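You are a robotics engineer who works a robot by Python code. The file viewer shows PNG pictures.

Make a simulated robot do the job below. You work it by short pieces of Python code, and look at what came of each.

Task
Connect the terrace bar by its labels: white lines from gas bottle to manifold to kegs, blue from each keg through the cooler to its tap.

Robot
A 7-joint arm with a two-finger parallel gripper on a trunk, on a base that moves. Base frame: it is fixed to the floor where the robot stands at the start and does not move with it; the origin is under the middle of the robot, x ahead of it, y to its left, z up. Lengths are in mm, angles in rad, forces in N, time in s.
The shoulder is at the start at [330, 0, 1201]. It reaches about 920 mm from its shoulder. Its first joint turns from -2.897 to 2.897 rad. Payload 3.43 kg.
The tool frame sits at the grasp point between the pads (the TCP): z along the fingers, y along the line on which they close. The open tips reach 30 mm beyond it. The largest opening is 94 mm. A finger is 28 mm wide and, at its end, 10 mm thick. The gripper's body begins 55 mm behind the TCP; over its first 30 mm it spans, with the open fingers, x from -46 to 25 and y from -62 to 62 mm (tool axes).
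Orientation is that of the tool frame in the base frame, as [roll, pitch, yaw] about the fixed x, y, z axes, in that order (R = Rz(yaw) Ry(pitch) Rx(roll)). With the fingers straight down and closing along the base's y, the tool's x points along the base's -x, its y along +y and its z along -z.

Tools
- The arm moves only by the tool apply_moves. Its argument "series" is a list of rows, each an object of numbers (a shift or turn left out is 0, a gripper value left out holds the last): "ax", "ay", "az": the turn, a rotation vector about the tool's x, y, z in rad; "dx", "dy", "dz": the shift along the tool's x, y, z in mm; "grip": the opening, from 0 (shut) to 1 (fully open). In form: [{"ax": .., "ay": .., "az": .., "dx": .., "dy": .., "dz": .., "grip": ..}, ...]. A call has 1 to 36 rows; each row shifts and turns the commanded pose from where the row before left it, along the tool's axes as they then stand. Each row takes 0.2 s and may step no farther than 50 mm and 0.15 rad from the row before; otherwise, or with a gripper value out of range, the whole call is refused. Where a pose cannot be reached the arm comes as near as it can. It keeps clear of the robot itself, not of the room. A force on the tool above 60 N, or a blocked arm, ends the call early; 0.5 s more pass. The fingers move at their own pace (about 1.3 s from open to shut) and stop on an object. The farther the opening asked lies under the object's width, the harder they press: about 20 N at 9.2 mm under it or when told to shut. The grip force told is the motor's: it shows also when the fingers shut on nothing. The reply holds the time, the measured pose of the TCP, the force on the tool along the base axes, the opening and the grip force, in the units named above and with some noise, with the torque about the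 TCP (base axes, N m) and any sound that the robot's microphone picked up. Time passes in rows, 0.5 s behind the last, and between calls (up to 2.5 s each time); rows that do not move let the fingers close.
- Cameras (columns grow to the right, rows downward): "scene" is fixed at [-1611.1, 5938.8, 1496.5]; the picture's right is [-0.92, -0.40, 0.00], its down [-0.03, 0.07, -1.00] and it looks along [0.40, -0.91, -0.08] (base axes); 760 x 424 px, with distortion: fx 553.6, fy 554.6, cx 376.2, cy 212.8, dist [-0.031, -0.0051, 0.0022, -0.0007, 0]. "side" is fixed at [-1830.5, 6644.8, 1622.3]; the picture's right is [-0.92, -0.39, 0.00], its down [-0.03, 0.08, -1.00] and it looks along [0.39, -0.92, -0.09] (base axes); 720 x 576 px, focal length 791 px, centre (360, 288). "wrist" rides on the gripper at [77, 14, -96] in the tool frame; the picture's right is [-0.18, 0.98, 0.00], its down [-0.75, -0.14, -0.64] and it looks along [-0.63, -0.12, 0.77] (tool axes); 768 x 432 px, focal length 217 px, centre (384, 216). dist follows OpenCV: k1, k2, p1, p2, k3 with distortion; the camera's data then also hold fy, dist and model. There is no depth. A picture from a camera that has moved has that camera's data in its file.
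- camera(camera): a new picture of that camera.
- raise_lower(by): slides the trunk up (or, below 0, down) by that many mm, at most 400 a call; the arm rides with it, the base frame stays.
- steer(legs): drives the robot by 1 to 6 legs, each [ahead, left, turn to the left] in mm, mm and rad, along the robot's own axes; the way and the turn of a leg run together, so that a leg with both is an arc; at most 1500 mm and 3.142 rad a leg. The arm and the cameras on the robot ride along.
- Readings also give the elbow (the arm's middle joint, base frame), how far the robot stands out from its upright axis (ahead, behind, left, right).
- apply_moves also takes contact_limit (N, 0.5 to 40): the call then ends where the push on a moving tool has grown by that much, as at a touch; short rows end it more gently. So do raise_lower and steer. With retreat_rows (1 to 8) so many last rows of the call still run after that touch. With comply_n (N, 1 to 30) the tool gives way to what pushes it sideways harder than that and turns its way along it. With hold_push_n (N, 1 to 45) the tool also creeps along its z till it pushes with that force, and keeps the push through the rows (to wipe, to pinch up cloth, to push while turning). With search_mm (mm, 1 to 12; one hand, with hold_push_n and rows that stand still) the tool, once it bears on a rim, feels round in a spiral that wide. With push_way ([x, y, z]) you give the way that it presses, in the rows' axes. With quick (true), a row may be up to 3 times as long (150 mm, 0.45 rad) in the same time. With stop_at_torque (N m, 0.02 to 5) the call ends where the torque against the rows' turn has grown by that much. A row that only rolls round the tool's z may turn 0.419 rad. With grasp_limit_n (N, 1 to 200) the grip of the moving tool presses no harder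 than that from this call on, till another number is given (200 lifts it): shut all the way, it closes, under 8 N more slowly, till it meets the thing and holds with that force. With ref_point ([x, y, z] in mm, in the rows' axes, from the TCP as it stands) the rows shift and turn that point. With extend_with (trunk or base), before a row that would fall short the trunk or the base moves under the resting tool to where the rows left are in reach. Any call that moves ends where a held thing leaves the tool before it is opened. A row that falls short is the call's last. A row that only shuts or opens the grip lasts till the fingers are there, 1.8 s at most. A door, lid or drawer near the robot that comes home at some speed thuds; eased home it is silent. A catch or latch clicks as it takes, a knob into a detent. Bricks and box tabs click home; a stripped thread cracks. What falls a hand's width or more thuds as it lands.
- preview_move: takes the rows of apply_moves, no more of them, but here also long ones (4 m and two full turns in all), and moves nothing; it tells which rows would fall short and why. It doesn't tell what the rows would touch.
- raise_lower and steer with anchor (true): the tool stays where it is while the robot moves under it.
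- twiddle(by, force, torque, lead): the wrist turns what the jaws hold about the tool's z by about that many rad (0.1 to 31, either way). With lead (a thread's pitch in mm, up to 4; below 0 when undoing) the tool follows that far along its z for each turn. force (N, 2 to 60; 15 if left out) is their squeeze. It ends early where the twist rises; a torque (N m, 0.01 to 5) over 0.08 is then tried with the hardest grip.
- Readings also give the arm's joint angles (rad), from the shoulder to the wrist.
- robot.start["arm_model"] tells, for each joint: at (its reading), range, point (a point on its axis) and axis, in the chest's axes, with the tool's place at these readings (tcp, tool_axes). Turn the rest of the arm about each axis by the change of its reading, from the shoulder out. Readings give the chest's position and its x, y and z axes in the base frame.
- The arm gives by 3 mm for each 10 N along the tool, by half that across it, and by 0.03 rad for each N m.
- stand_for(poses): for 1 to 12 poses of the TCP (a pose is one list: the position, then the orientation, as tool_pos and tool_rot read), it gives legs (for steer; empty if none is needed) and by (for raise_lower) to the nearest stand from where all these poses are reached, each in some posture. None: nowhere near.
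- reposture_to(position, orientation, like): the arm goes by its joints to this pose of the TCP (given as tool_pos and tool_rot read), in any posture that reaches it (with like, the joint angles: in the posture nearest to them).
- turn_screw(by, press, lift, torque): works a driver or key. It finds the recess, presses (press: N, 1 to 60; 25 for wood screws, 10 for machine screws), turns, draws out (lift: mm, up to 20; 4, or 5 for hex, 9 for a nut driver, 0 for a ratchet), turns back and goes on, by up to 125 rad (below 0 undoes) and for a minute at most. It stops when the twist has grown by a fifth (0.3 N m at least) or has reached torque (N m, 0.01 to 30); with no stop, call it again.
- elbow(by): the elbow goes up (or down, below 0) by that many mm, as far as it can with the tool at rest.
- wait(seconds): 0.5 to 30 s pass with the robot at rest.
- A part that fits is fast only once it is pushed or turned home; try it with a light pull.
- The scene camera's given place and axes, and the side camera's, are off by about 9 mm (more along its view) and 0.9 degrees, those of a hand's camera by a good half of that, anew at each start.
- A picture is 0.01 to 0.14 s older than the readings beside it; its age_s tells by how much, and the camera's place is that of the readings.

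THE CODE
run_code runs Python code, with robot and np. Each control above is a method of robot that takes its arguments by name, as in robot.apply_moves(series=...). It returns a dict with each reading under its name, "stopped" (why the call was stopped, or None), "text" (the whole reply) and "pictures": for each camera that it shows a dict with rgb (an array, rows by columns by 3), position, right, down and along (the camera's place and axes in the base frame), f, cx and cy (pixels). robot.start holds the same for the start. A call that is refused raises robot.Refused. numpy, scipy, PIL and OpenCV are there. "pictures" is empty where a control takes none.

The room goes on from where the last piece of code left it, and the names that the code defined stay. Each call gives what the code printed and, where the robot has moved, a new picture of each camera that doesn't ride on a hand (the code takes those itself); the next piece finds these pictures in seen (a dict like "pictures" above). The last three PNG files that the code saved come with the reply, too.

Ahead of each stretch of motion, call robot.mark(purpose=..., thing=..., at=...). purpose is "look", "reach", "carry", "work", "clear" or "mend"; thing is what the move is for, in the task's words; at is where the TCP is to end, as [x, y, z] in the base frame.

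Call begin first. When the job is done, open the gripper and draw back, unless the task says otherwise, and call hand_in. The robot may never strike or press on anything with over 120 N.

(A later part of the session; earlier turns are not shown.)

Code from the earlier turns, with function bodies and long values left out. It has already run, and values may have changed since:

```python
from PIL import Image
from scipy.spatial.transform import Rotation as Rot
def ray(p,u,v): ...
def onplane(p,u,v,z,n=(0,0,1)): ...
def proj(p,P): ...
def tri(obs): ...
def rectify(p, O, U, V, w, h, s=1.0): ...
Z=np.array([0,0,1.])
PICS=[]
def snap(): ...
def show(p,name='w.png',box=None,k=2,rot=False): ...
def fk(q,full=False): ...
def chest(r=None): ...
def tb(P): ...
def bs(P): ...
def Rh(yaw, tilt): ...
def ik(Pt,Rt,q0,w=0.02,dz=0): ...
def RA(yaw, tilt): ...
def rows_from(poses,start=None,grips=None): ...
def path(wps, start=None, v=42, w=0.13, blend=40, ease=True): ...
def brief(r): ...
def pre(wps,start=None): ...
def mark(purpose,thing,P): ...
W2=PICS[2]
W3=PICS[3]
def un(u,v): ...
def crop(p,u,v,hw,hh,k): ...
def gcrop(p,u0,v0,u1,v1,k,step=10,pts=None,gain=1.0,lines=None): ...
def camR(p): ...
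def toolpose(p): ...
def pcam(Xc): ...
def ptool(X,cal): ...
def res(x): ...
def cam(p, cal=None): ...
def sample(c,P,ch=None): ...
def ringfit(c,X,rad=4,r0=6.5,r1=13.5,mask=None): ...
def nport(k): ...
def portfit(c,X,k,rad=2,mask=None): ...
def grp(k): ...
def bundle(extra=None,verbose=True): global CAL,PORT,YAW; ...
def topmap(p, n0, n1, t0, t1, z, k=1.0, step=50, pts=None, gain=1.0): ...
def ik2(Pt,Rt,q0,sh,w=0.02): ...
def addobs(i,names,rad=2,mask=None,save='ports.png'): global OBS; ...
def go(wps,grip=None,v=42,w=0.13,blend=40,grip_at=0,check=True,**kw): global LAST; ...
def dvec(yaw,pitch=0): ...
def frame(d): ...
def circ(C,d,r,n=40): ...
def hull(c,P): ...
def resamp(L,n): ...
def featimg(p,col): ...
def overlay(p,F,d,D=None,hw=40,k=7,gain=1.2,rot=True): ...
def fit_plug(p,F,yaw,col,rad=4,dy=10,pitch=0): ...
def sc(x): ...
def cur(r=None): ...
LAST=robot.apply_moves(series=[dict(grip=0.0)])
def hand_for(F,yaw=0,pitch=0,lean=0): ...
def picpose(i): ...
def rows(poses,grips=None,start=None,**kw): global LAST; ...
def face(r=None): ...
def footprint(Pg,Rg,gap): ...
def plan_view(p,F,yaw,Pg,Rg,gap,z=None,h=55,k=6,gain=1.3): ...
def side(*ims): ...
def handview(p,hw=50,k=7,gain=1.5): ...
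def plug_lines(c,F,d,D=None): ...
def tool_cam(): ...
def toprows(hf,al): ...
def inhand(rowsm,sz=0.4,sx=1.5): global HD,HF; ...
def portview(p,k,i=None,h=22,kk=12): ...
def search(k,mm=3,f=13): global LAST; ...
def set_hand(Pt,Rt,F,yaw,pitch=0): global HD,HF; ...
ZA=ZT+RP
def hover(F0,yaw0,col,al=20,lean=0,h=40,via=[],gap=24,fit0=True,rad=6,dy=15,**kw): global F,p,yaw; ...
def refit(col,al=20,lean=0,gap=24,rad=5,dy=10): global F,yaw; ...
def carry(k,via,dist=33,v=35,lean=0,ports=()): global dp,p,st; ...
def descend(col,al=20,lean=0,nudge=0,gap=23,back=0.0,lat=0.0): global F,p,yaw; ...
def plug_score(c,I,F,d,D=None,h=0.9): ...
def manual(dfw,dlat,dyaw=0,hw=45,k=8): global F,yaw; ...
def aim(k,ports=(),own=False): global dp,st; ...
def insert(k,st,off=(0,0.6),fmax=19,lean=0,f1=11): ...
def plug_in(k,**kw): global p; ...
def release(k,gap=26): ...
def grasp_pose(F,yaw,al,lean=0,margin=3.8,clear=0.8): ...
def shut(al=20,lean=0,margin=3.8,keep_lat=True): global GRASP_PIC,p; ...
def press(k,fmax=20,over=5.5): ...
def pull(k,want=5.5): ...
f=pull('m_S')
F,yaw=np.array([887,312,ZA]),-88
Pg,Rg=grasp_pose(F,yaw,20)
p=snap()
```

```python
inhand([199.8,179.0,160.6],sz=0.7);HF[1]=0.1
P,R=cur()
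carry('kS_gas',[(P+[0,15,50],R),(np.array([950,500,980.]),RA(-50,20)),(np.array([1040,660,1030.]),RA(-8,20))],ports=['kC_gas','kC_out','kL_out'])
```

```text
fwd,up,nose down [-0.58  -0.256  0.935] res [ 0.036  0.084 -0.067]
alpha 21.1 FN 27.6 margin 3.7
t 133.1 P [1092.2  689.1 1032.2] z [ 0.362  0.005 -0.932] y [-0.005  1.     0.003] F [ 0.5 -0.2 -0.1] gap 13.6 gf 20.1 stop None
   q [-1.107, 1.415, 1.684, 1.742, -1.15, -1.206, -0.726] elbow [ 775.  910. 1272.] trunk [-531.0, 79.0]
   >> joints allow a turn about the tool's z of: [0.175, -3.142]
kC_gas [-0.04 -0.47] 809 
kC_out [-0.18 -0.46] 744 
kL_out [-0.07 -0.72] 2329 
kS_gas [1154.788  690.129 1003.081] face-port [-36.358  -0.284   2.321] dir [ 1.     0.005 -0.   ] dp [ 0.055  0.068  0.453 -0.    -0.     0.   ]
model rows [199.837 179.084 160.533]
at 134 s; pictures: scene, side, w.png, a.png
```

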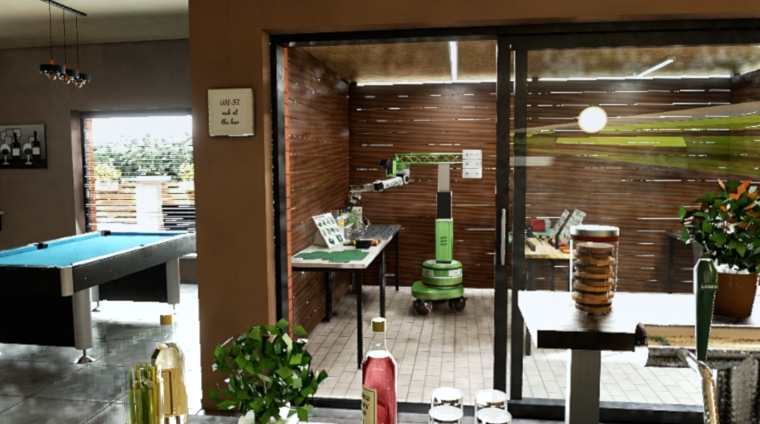

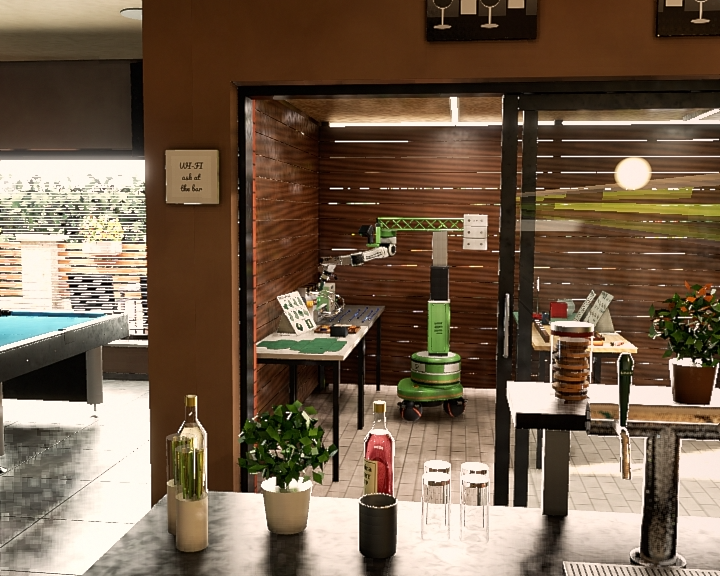

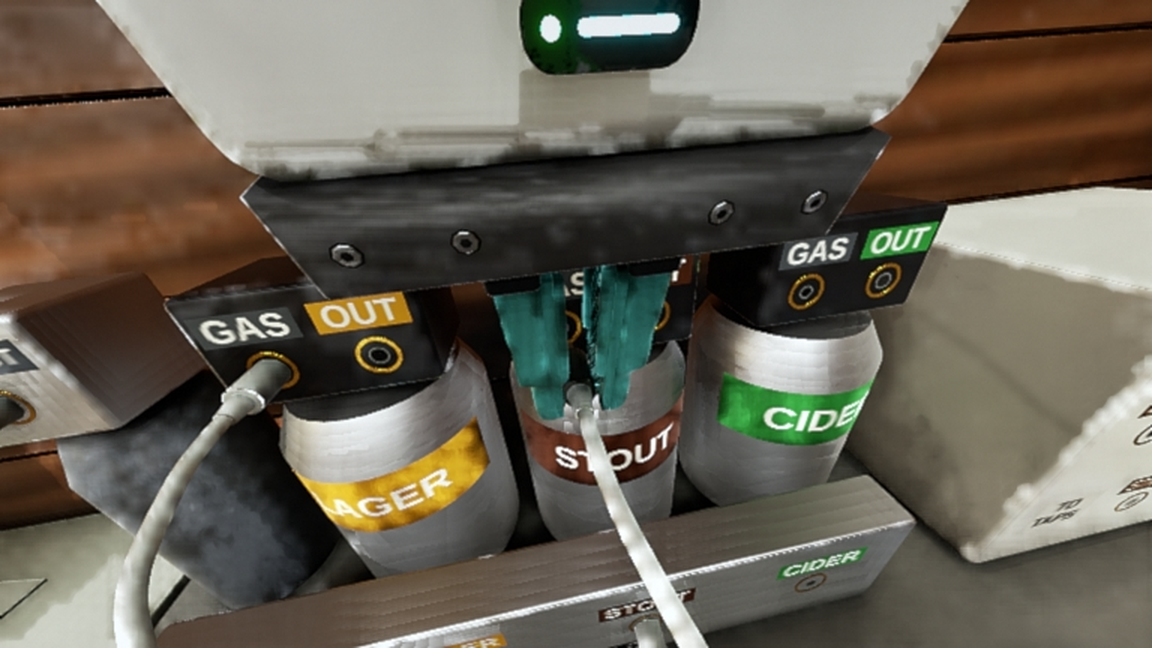

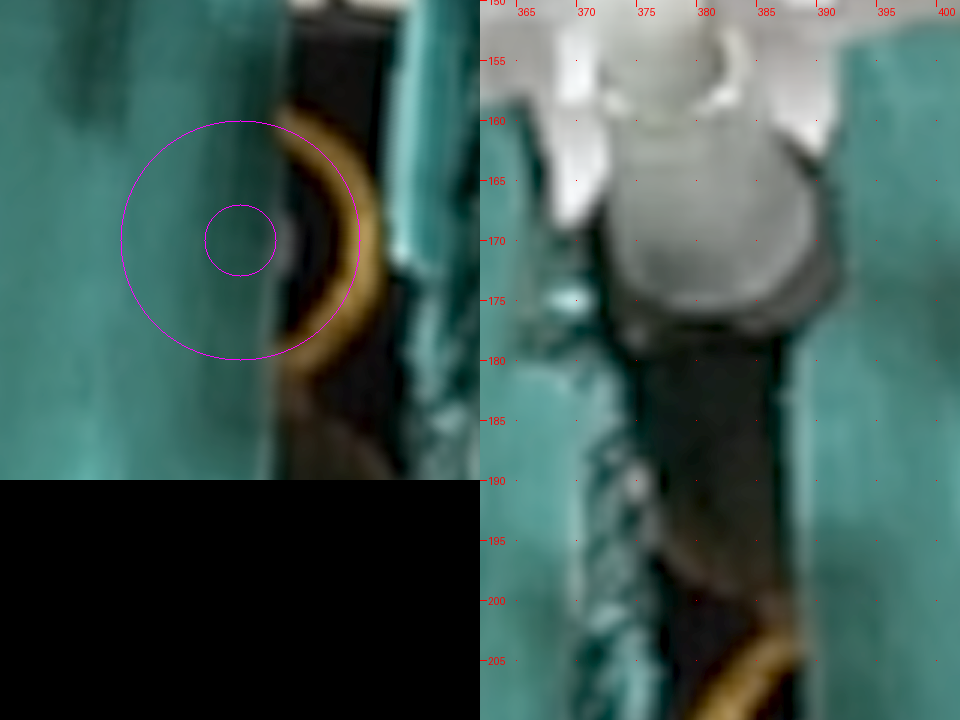

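```python
p=snap();aim('kS_gas',['kC_gas','kC_out','kL_out'])
plug_in('kS_gas',off=(0,0.2))
```

```text
kC_gas [-0.04 -0.52] 933 
kC_out [ 0.01 -0.46] 793 
kL_out [-0.01 -0.7 ] 2530 
kS_gas [1154.758  690.116 1003.035] face-port [-36.471  -0.341   2.349] dir [ 1.     0.004 -0.001] dp [ 0.037  0.031  0.469 -0.    -0.     0.   ]
model rows [199.837 179.083 160.533]
t 140.7 P [1120.7  690.7 1031.6] z [ 0.354 -0.008 -0.935] y [ 0.006  1.    -0.006] F [-10.5  -0.5   2.3] gap 13.6 gf 20.2 stop None
   q [-1.045, 1.41, 1.669, 1.613, -1.196, -1.182, -0.644] elbow [ 793.  898. 1271.] trunk [-531.0, 79.0]
   >> joints allow a turn about the tool's z of: [0.349, -3.316]
stage 1: face [-6.7  0.3  1.6]
t 142.8 P [1126.3  690.5 1031.1] z [ 0.349 -0.002 -0.937] y [ 0.005  1.    -0.001] F [-2.6 -0.9 -2. ] gap 13.6 gf 20.0 stop stopped in row 7: the force on the tool changed by as much as was asked; the commanded pose now lies on the row's line, as far along as the tool got
   q [-1.033, 1.408, 1.662, 1.595, -1.194, -1.192, -0.639] elbow [ 797.  895. 1270.] trunk [-530.0, 80.0]
   >> joints allow a turn about the tool's z of: [0.524, -4.887]
   >> heard: snap
   >> stopped in row 7: the force on the tool changed by as much as was asked; the commanded pose now lies on the row's line, as far along as the tool got
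stage 2: face [-1.1  0.4  1. ]
t 143.6 P [1126.6  689.1 1030.3] z [ 0.368 -0.003 -0.93 ] y [ 0.006  1.    -0.001] F [ 6.1 -1.3 -2.3] gap 13.6 gf 19.9 stop None
   q [-1.044, 1.403, 1.663, 1.613, -1.175, -1.178, -0.649] elbow [ 796.  895. 1269.] trunk [-530.0, 80.0]
   >> mean force: [5.81, -0.12, -2.02]
   >> joints allow a turn about the tool's z of: [0.524, -4.887]
pull 6.1 face [-0.4 -1.1  0.7]
OK [-0.749 -0.509  1.881]
at 144 s; pictures: scene, side, a.png, b.png
```

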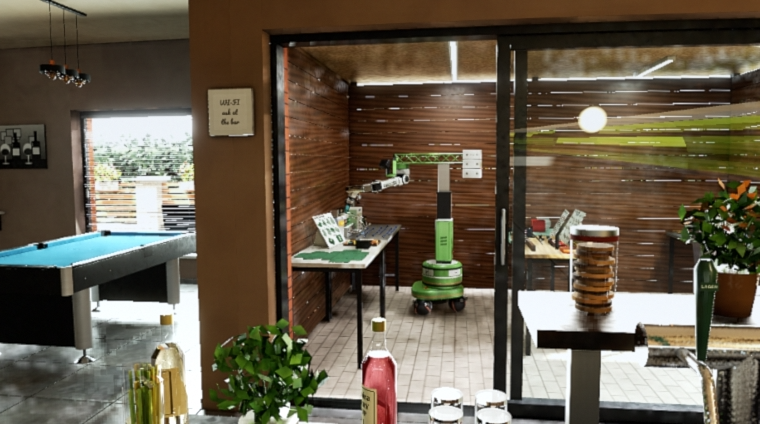

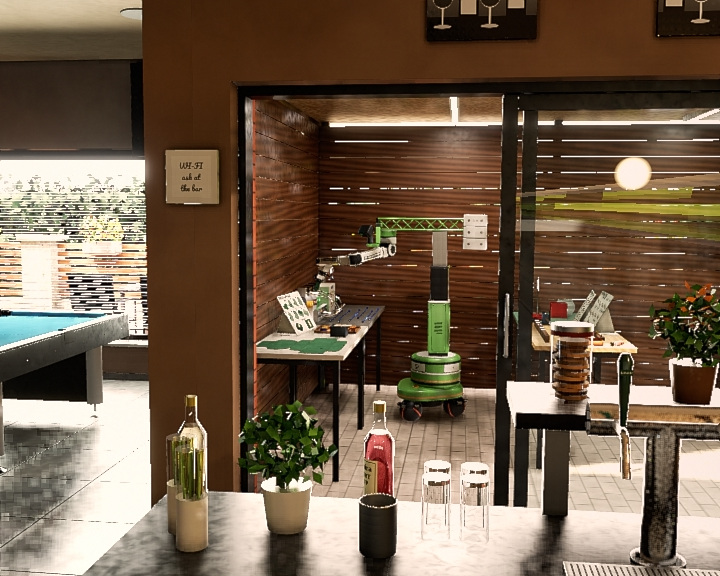

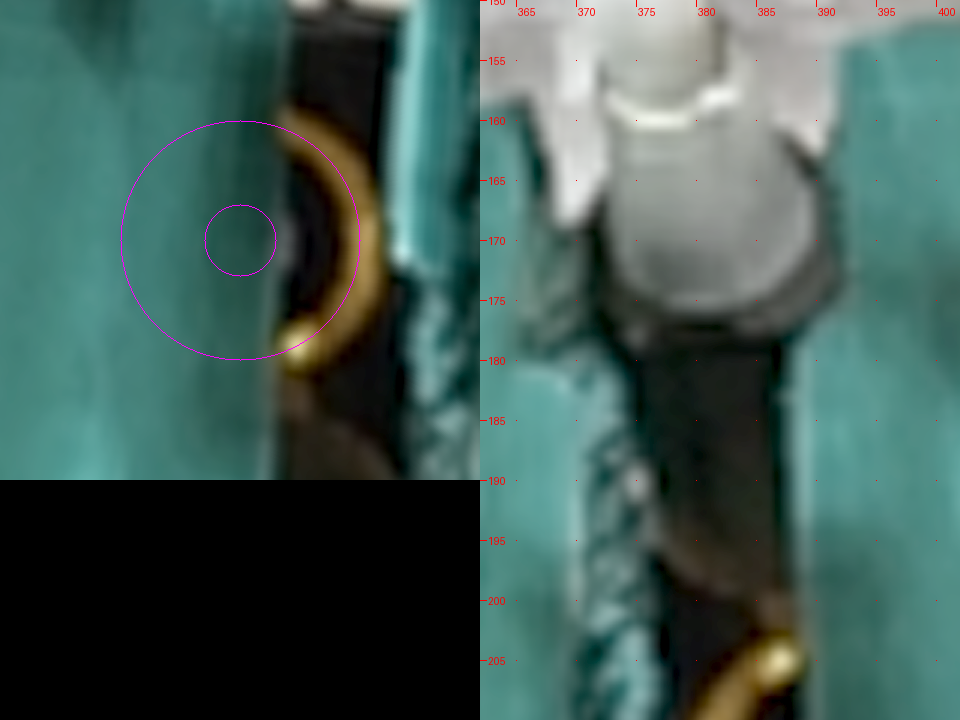

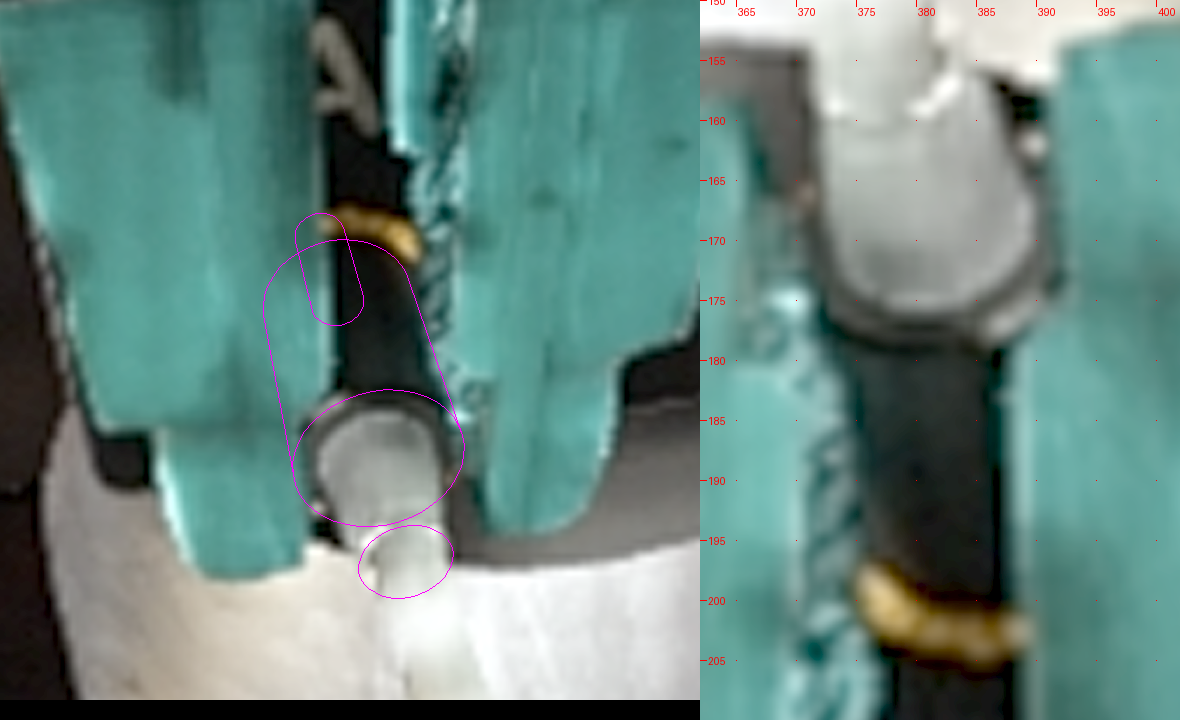

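```python
for a,b,c_ in [((1362,297),(1243,285),(1457,262)),((1413,292),(1299,279),(1510,257)),((1465,286),(1354,274),None),((1346,187),(1240,168),(1457,142)),((1450,177),(1353,158),None)]:
    o=[(cam(W2),*un(*a)),(cam(W3),*un(*b))]+([(cam(PICS[4]),*un(*c_))] if c_ else [])
    print(np.round(tri(o)[0]))
release('kS_gas')
P,R=cur()
mark('reach','white line (manifold to CIDER keg), first plug',(1030,215,850))
go([(P+[-15,0,55],R),((930,600,1075),RA(35,20))])
LAST=robot.steer(legs=[[40,-275,0]]);brief(LAST);print(tb(LAST['chest position']))
p=snap();show(p,rot=True,k=1.5)
```

```text
[1122.   13. 1094.]
[1122.  -66. 1093.]
[1116. -135. 1092.]
[1150.    5. 1224.]
[1139. -136. 1223.]
t 144.5 P [1125.6  689.3 1030.1] z [ 0.363 -0.002 -0.932] y [ 0.003  1.    -0.001] F [ 0.  -0.6  0.2] gap 25.6 gf 0.0 stop None
   q [-1.042, 1.403, 1.663, 1.609, -1.18, -1.183, -0.644] elbow [ 793.  895. 1270.] trunk [-530.0, 80.0]
   >> joints allow a turn about the tool's z of: [0.524, -3.316]
t 146.8 P [ 929.8  601.5 1075.9] z [ 0.28   0.194 -0.94 ] y [-0.575  0.818 -0.002] F [-0.7  0.7  0.6] gap 25.6 gf 0.1 stop None
   q [-0.998, 1.421, 1.63, 2.29, -1.086, -1.738, -1.881] elbow [ 811.  888. 1278.] trunk [-530.0, 80.0]
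   >> joints allow a turn about the tool's z of: [0.175, -1.222]
t 148.9 P [ 966.8  326.7 1076.6] z [ 0.279  0.198 -0.94 ] y [-0.579  0.815  0.   ] F [ 0.1 -0.4 -0.5] gap 25.6 gf 0.1 stop None
   q [-0.998, 1.421, 1.63, 2.288, -1.087, -1.737, -1.88] elbow [ 843.  608. 1277.] trunk [-531.0, 79.0]
[ 613.542  323.129 1336.6  ]
at 149 s; pictures: scene, side, w.png
```

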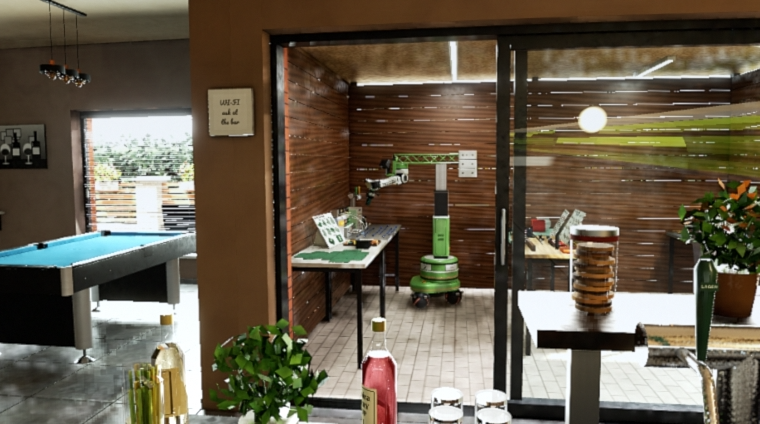

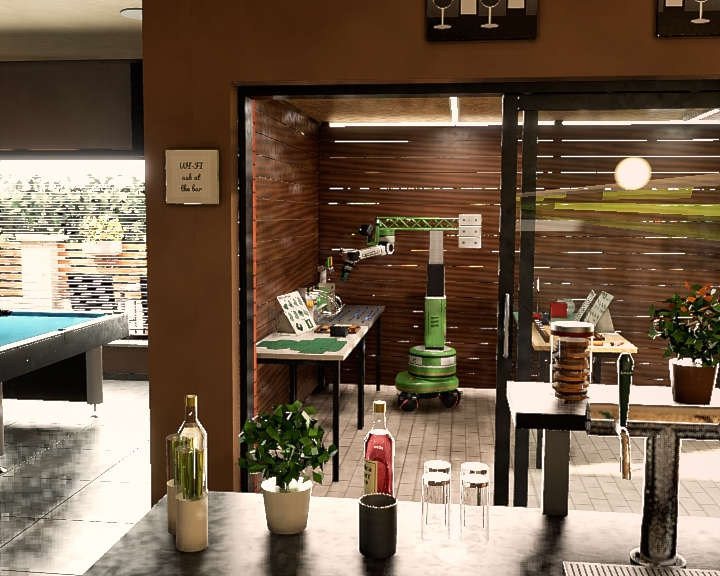

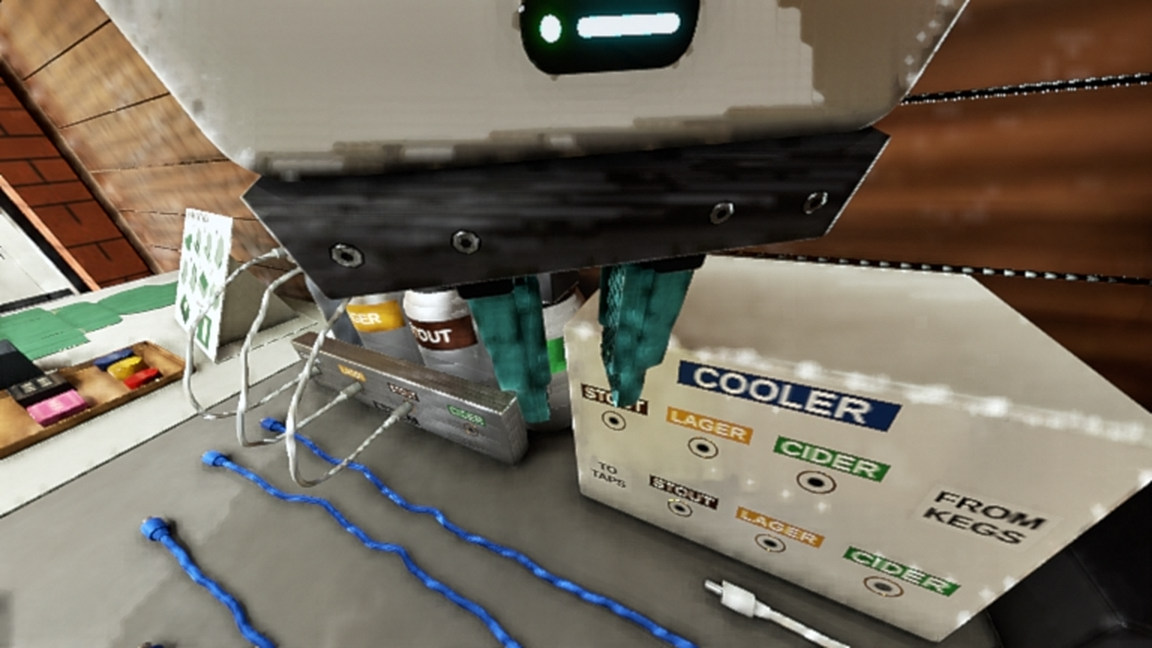

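```python
i=len(PICS)-1
addobs(i,['cin_S','cin_L','cin_C','cout_S','cout_L','cout_C'],rad=3,save=None);s_,dp=bundle()
F,yaw,q_=fit_plug(p,[1041,241,ZA],88,'w',rad=6,dy=10);print(F,yaw,q_)
Image.fromarray(overlay(p,F,dvec(yaw),None,25,12,1.2)).save('b.png')
Pg,Rg=grasp_pose(F,yaw,20,lean=-17);up=Rot.from_rotvec(dvec(yaw)*np.radians(-17)).apply(Z)
wp=[(np.array([975,250,960.]),Rot.from_rotvec([0,np.radians(-12),0]).as_matrix()@RA(75,20)),(Pg+up*40,Rg)]
print(Pg,up);pre(wp)
print(ik(Pg,Rg,np.array(LAST['joint angles'])),ik(*grasp_pose(F-[23,0,0],yaw,20,lean=-3),np.array(LAST['joint angles'])))
```

```text
cin_S [ 0.39 -1.92] 3376 
cin_L [ 0.29 -1.86] 3752 
cin_C [ 0.2  -1.77] 3819 
cout_S [ 0.21 -2.27] 2324 
cout_L [ 0.03 -2.16] 2643 
cout_C [ 0.01 -2.11] 1712 
cal [-6.367 -2.095  0.809 -0.003  0.011  0.003] sd [0.212 0.212 0.374 0.001 0.001 0.001] yaw -0.002125691998285804 rms 0.07946482702684757 sd n [  3.217   0.605   0.533   0.495 100.      3.112] sd z [1.013 0.409 0.464 0.487 0.565 2.449]
bottle [1158.5  969.  1003.8]
cin_C [1073.8  203.   919.4]
cin_L [1074.   277.9  919.4]
cin_S [1074.1  352.9  919.4]
cout_C [1073.7  138.   829.7]
cout_L [1073.8  212.9  829.7]
cout_S [1074.   287.8  829.7]
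kC_gas [1154.4  535.1 1003. ]
kC_out [1154.3  481.1 1003. ]
kL_gas [1155.   844.8 1003. ]
kL_out [1154.9  790.8 1003. ]
kS_gas [1154.7  690.  1003. ]
kS_out [1154.6  635.9 1003. ]
m_C [1074.9  547.9  824.7]
m_L [1075.4  778.1  824.7]
m_S [1075.1  663.   824.7]
m_in [1075.6  893.1  824.7]
t_C [1073.3   -2.1  829.4]
t_L [1072.9 -160.9  829.4]
t_S [1073.1  -82.3  829.4]
[1039.787  241.859  788.1  ] 90.12410939672313 0.6192219853401184
[1030.341  214.622  819.191] [-0.292 -0.001  0.956]
11 every row is in reach
(array([-0.618,  0.832,  1.728,  1.617, -0.41 , -1.676, -2.724]), np.float64(0.018295760729523013), np.float64(6.12727905089623e-05), array([ 856.484,  447.338, 1082.669])) (array([-0.557,  0.869,  1.693,  1.487, -0.654, -1.7  , -2.621]), np.float64(0.01900495887915212), np.float64(5.298055439583721e-05), array([ 872.311,  437.31 , 1093.826]))
at 149 s; pictures: scene, side, b.png
```

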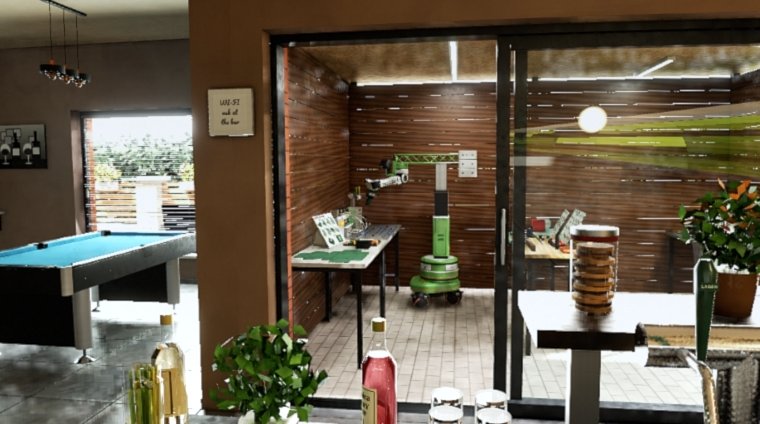

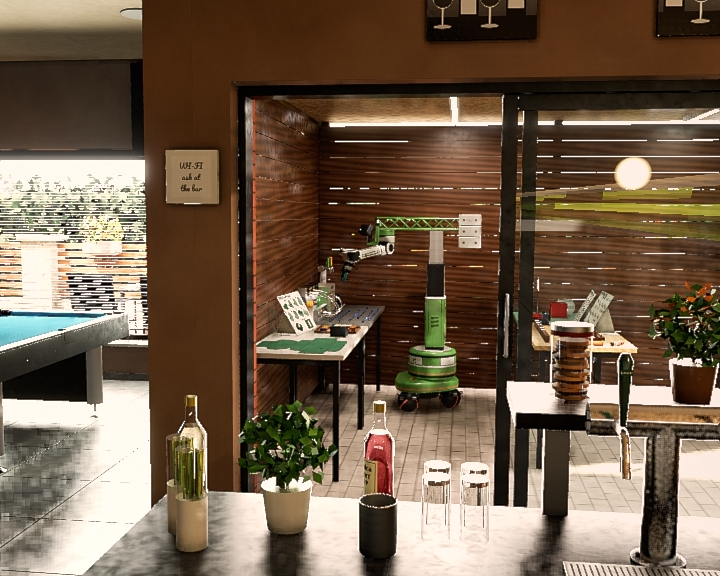

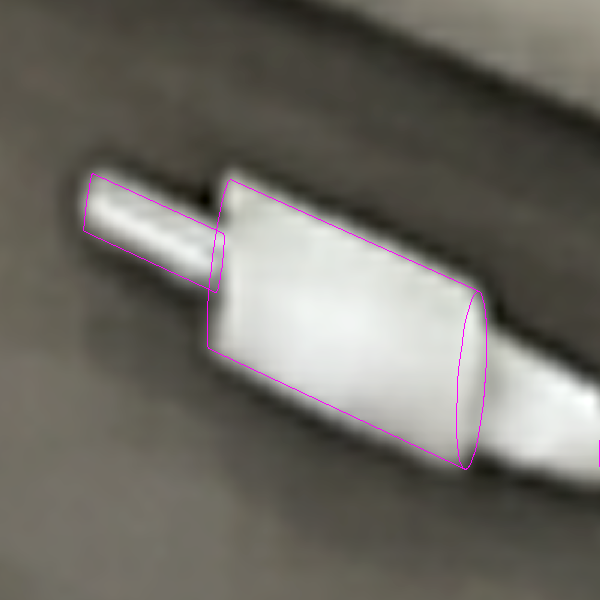

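```python
go(wp,grip=22/94)
p=snap();show(p,rot=True,k=1.5)
refit('w',lean=-17,gap=22,rad=3,dy=5)
```

```text
t 151.5 P [1019.2  213.1  858. ] z [ 0.273  0.344 -0.898] y [-0.957 -0.001 -0.291] F [ 0.3 -0.6  0.2] gap 22.2 gf 0.1 stop None
   q [-0.611, 0.925, 1.754, 1.726, -0.51, -1.749, -2.801] elbow [ 876.  460. 1105.] trunk [-531.0, 79.0]
   >> joints allow a turn about the tool's z of: [6.283, -1.047]
fit [1039.982  241.901  788.1  ] 90.5 0.42
at 152 s; pictures: scene, side, w.png, a.png
```

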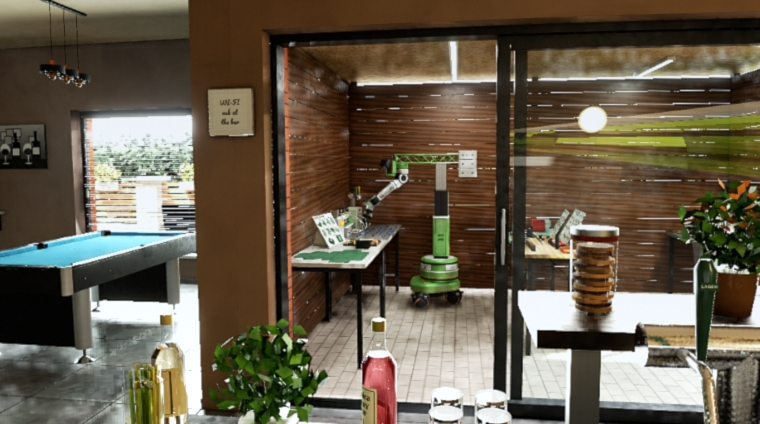

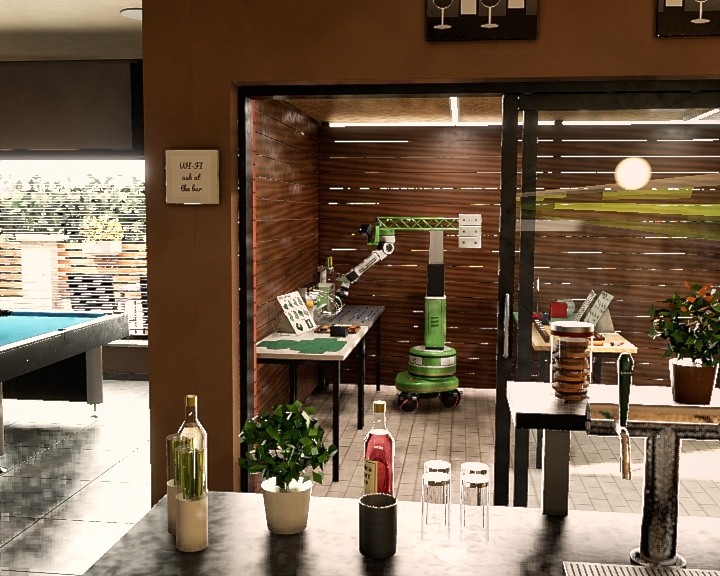

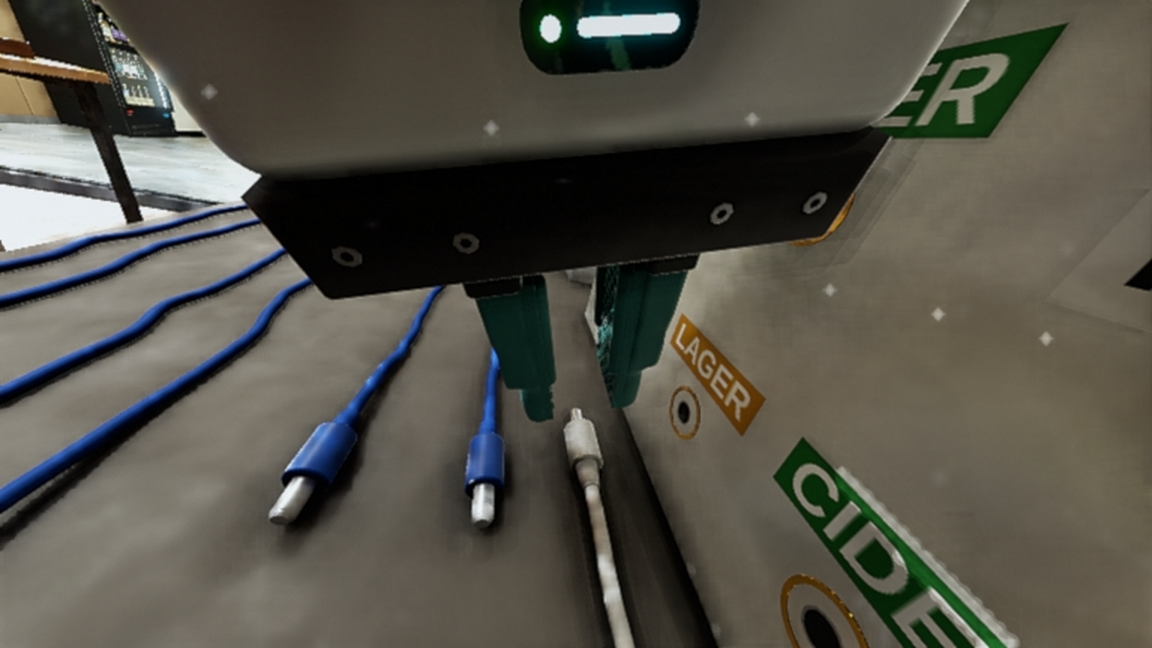

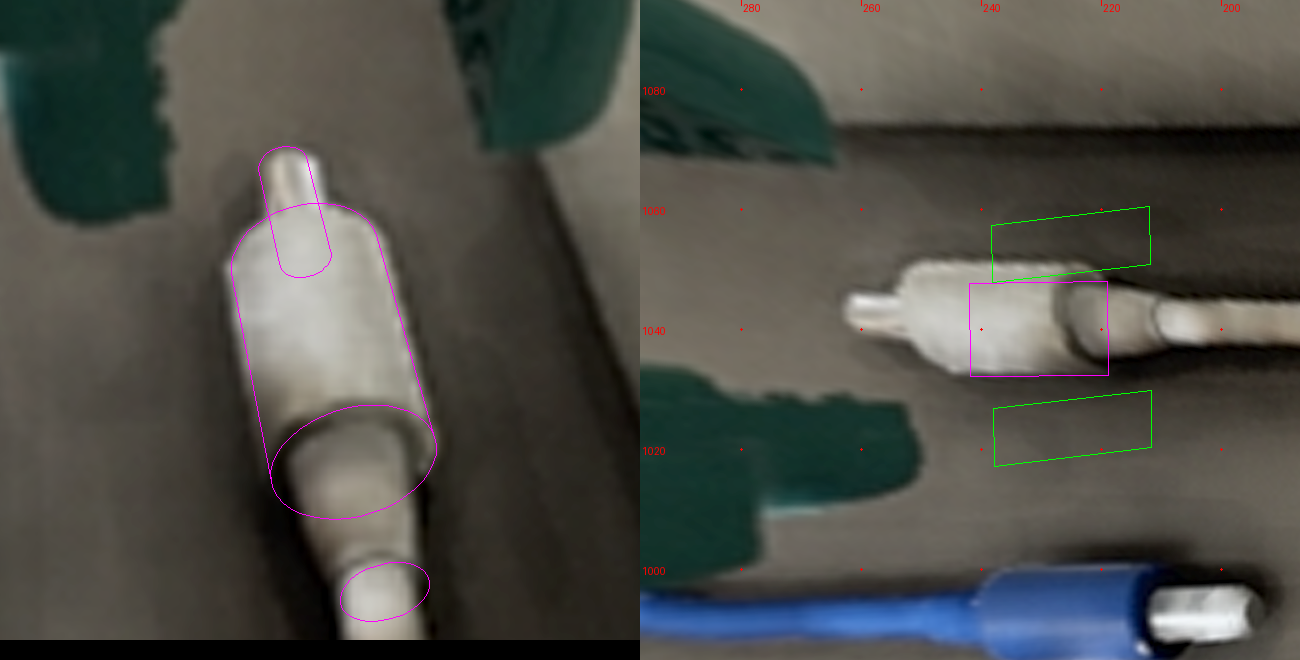

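```python
st=toolpose(p);d=dvec(yaw);F0=F.copy()
def gp(n,l,fw,clear=0.8): return grasp_pose(np.array([n,F0[1],ZA])+d*fw,yaw,20,lean=-l,clear=clear)
Pg,Rg=gp(F0[0],17,6)
ps=[(Pg+up*h,Rg) for h in (26,15,7,3,0.3)]+[gp(1036,17,6),gp(1031,14,5),gp(1026,10,3.5),gp(1022,6,1.5),gp(1019.5,3,0),gp(1019.5,3,-0.5,0.3)]
mark('reach','white line (manifold to CIDER keg), first plug',ps[-1][0])
rows(ps,start=st,contact_limit=4.5)
p=snap();F,yaw,q_=fit_plug(p,[1022.5,F0[1]-1,ZA],yaw,'w',rad=4,dy=15);print(q_);manual(0,0,0)
```

```text
t 155.6 P [1009.6  213.6  823. ] z [ 0.134  0.336 -0.932] y [-0.99  -0.006 -0.144] F [0.6 0.2 0.6] gap 22.2 gf 0.1 stop stopped in row 10: the arm was blocked (forearm on something outside); the commanded pose is now the measured one
   q [-0.593, 0.869, 1.728, 1.588, -0.581, -1.709, -2.702] elbow [ 864.  444. 1090.] trunk [-530.0, 80.0]
   >> joints allow a turn about the tool's z of: [6.109, -1.047]
   >> the forearm leant on something, up to 55 N
   >> hardest press of base, trunk or arm so far: 51 N
   >> stops so far: 1
   >> stopped in row 10: the arm was blocked (forearm on something outside); the commanded pose is now the measured one
Traceback (most recent call last):
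  File "code50", line 4, in plug_score
    L=plug_lines(c,F,d,D)[0];P,Nn=resamp(L,80)
      ~~~~~~~~~~^^^^^^^^^
  File "code31", line 5, in plug_lines
    b=hull(c,np.vstack([circ(F,d,D['r']),circ(F-d*D['L'],d,D['r'])]))
  File "code19", line 10, in hull
    uv=proj(c,P)[0].astype('f4');return cv2.convexHull(uv)[:,0,:].astype(float)
       ~~~~^^^^^
  File "code2", line 16, in proj
    return np.stack([p['cx']+p['f']*(Q@np.array(p['right']))/z,p['cy']+p.get('fy',p['f'])*(Q@np.array(p['down']))/z],-1),z
                             ~~~~~~^^~~~~~~~~~~~~~~~~~~~~~~~
ValueError: operands could not be broadcast together with shapes (3,) (80,)
at 156 s; hardest press of base, trunk or arm so far: 51 N; pictures: scene, side
```

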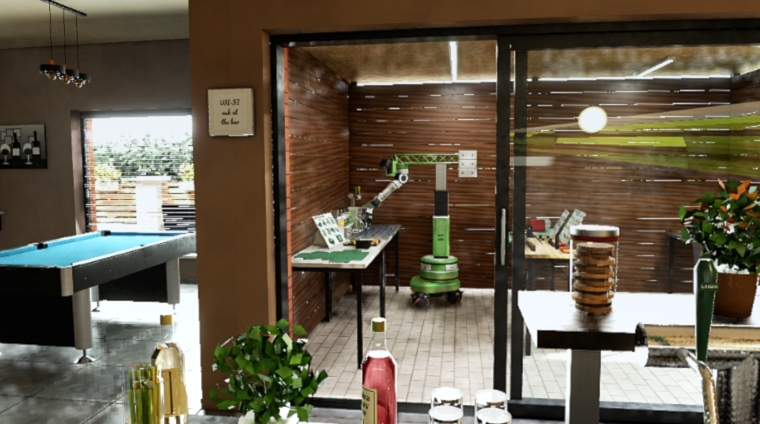

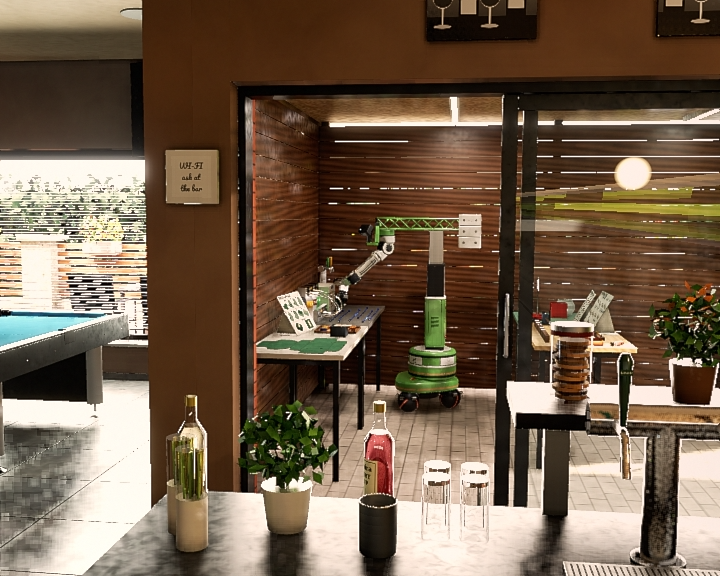

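```python
Fp0=F0.copy();F0=217.4
def armpts(q,r=None):
    c,Rc=chest(r);pp,RR,pts,axs=fk(q,True)
    fe=pts[4]+axs[4]*((pts[5]-pts[4])@axs[4])
    W=lambda X: tb(c+Rc@X)
    return dict(sh=W(pts[1]),el=W(pts[3]),f1=W(pts[4]),fe=W(fe),wc=W(pts[5]),j7=W(pts[6]),tcp=W(pp))
q=np.array(LAST['joint angles']);print({k:np.round(v) for k,v in armpts(q).items()})
for a in [(1026,10,3.5),(1022,6,1.5),(1019.5,3,0)]:
    Pq,Rq=grasp_pose(np.array([a[0],Fp0[1]+a[2],ZA]),yaw,20,lean=-a[1]);x=ik(Pq,Rq,q)[0];print(a,{k:np.round(v) for k,v in armpts(x).items() if k in('fe','wc','f1')})
p=snap();show(p,rot=True,k=1.5)
F,yaw,q_=fit_plug(p,[1024,Fp0[1]-1,ZA],90,'w',rad=8,dy=15);print(q_);manual(0,0,0)
s=seen['side']['rgb'];Image.fromarray(s[225:345,290:430]).resize((1120,960),Image.LANCZOS).save('s.png')
```

```text
{'sh': array([ 613.,  324., 1336.]), 'el': array([ 867.,  447., 1091.]), 'f1': array([ 938.,  369., 1056.]), 'fe': array([1038.,  171., 1031.]), 'wc': array([ 982.,  145., 1014.]), 'j7': array([992., 168., 948.]), 'tcp': array([1010.,  214.,  823.])}
(1026, 10, 3.5) {'f1': array([ 940.,  370., 1055.]), 'fe': array([1044.,  174., 1027.]), 'wc': array([ 988.,  148., 1007.])}
(1022, 6, 1.5) {'f1': array([ 945.,  367., 1054.]), 'fe': array([1055.,  175., 1024.]), 'wc': array([1000.,  146., 1008.])}
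(1019.5, 3, 0) {'f1': array([ 949.,  365., 1053.]), 'fe': array([1064.,  175., 1022.]), 'wc': array([1009.,  144., 1008.])}
0.2569654881954193
[1017.675  238.601  788.1  ] 96.13316363727192 FN 25.2 FZ 33.4 lat -8.4
at 156 s; hardest press of base, trunk or arm so far: 51 N; pictures: w.png, b.png, s.png
```

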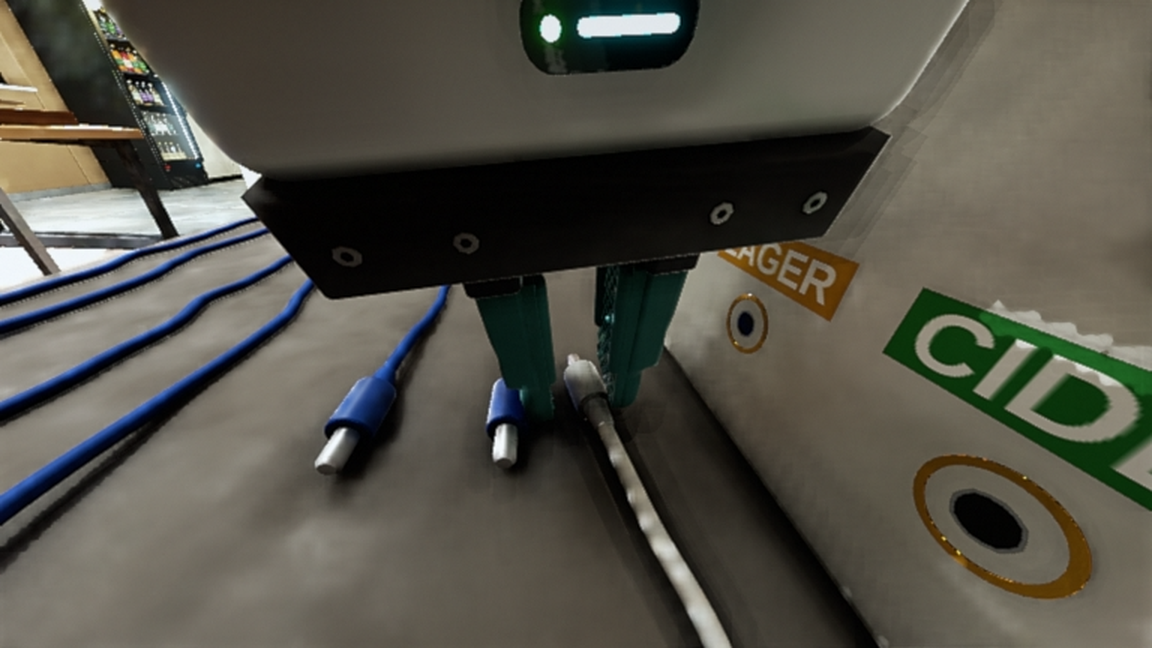

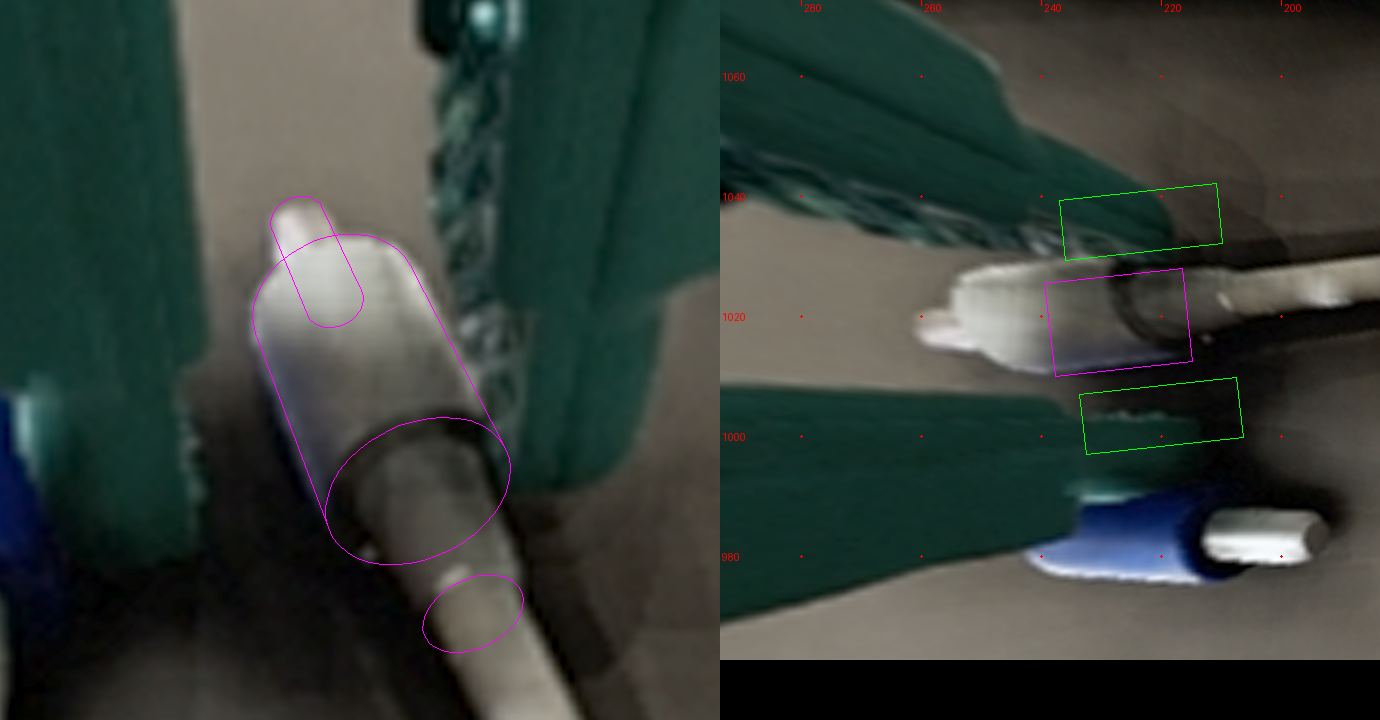

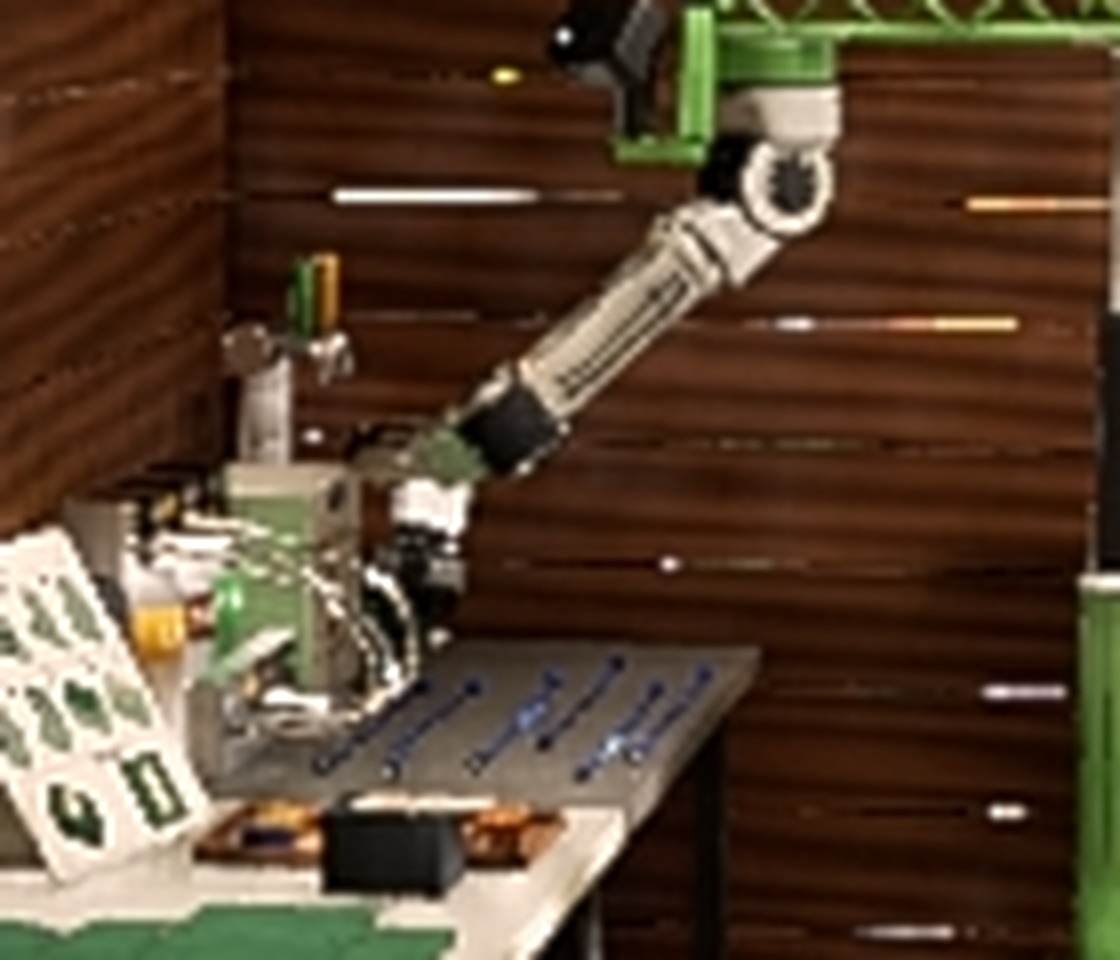

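```python
addobs(len(PICS)-1,['cout_L','cout_C'],rad=3,save=None)
BOX={'cooler':([1074,98,780],[1280,404,1012]),'manifold':([1075,490,780],[1115,936,879]),'kegs':([1130,440,780],[1280,1000,1045]),'tapbase':([1073,-205,780],[1280,58,882]),
'taps':([1105,-195,1080],[1280,65,1235]),'tower':([1150,-115,880],[1280,-45,1120]),'table':([650,-260,740],[1280,2200,781]),'wall':([-1000,-1000,0],[2000,-335,3000]),'back':([1285,-1000,0],[2000,3000,3000]),'sign':([930,1080,780],[1280,1500,1080])}
def clearance(q):
    A=armpts(q);best=(1e9,)
    for a,b in (('sh','el'),('el','f1'),('f1','fe'),('fe','wc'),('wc','j7')):
        Pp=A[a]+np.linspace(0,1,12)[:,None]*(A[b]-A[a])
        for nm,(lo,hi) in BOX.items():
            dd=np.linalg.norm(np.maximum(np.maximum(np.array(lo)-Pp,Pp-np.array(hi)),0),axis=1).min()
            if dd<best[0]: best=(round(dd,1),a+'-'+b,nm)
    return best
def sweep(poses,q=None):
    q=np.array(LAST['joint angles']) if q is None else q;out=[]
    for P_,R_ in poses:
        q=ik(P_,R_,q)[0];out.append(clearance(q))
    return min(out),q
print('now',clearance(q))
for n_,l,y in [(1017,8,90),(1005,6,90),(1003,4,85),(1000,4,82),(1005,3,78),(995,3,85)]:
    Pq,Rq=grasp_pose(np.array([n_,238,ZA]),y,20,lean=-l);print(n_,l,y,sweep([(Pq,Rq)])[0])
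```

```text
cout_L [-2.13  0.14] 1253 
cout_C [-1.38  0.17] 1587 
now (np.float64(40.5), 'f1-fe', 'cooler')
1017 8 90 (np.float64(34.4), 'f1-fe', 'cooler')
1005 6 90 (np.float64(37.4), 'f1-fe', 'cooler')
1003 4 85 (np.float64(39.2), 'fe-wc', 'cooler')
1000 4 82 (np.float64(46.4), 'fe-wc', 'cooler')
1005 3 78 (np.float64(44.0), 'fe-wc', 'cooler')
995 3 85 (np.float64(42.6), 'fe-wc', 'cooler')
at 156 s; hardest press of base, trunk or arm so far: 51 N; pictures: none, as the robot has not moved
```

```python
st=toolpose(p)
ps=[grasp_pose(np.array([n_,238.0,ZA]),y,20,lean=-l,clear=c_) for n_,l,c_,y in [(1010.5,8.5,5.3,90),(1006,8.5,3,89),(1002,7.5,1.2,87),(998.5,5.5,0.6,85),(996.5,4,0.4,83)]]
print(st[0],[np.round(x[0],1) for x in ps]);print([sweep([x])[0][0] for x in ps])
mark('mend','white line (manifold to CIDER keg), first plug',ps[-1][0])
rows(ps,start=st,contact_limit=4.5);print(clearance(np.array(LAST['joint angles'])))
p=snap();F,yaw,q_=fit_plug(p,[999,236,ZA],92,'w',rad=7,dy=15);print(q_);manual(0,0,0)
```

```text
[1009.465  213.367  821.517] [array([1005.5,  210.8,  821.6]), array([1000.9,  210.9,  819.3]), array([996.7, 211. , 817.2]), array([993.5, 211.1, 816. ]), array([991.3, 211.2, 815.2])]
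[np.float64(44.1), np.float64(48.5), np.float64(50.5), np.float64(48.9), np.float64(47.9)]
t 157.1 P [1002.9  210.8  821.3] z [ 0.148  0.346 -0.927] y [-0.988  0.008 -0.155] F [ 0.3 -0.3  1.4] gap 22.4 gf 0.0 stop stopped in row 3: the force on the tool changed by as much as was asked; the commanded pose now lies on the row's line, as far along as the tool got
   q [-0.59, 0.864, 1.74, 1.609, -0.564, -1.724, -2.712] elbow [ 863.  442. 1089.] trunk [-530.0, 80.0]
   >> joints allow a turn about the tool's z of: [6.109, -1.047]
   >> hardest press of base, trunk or arm so far: 51 N
   >> stops so far: 1
   >> stopped in row 3: the force on the tool changed by as much as was asked; the commanded pose now lies on the row's line, as far along as the tool got
(np.float64(48.5), 'fe-wc', 'cooler')
0.08328774571418762
[1007.012  241.263  788.1  ] 100.65863999509227 FN 30.7 FZ 35.3 lat -4.5
at 157 s; hardest press of base, trunk or arm so far: 51 N; pictures: scene, side, b.png
```

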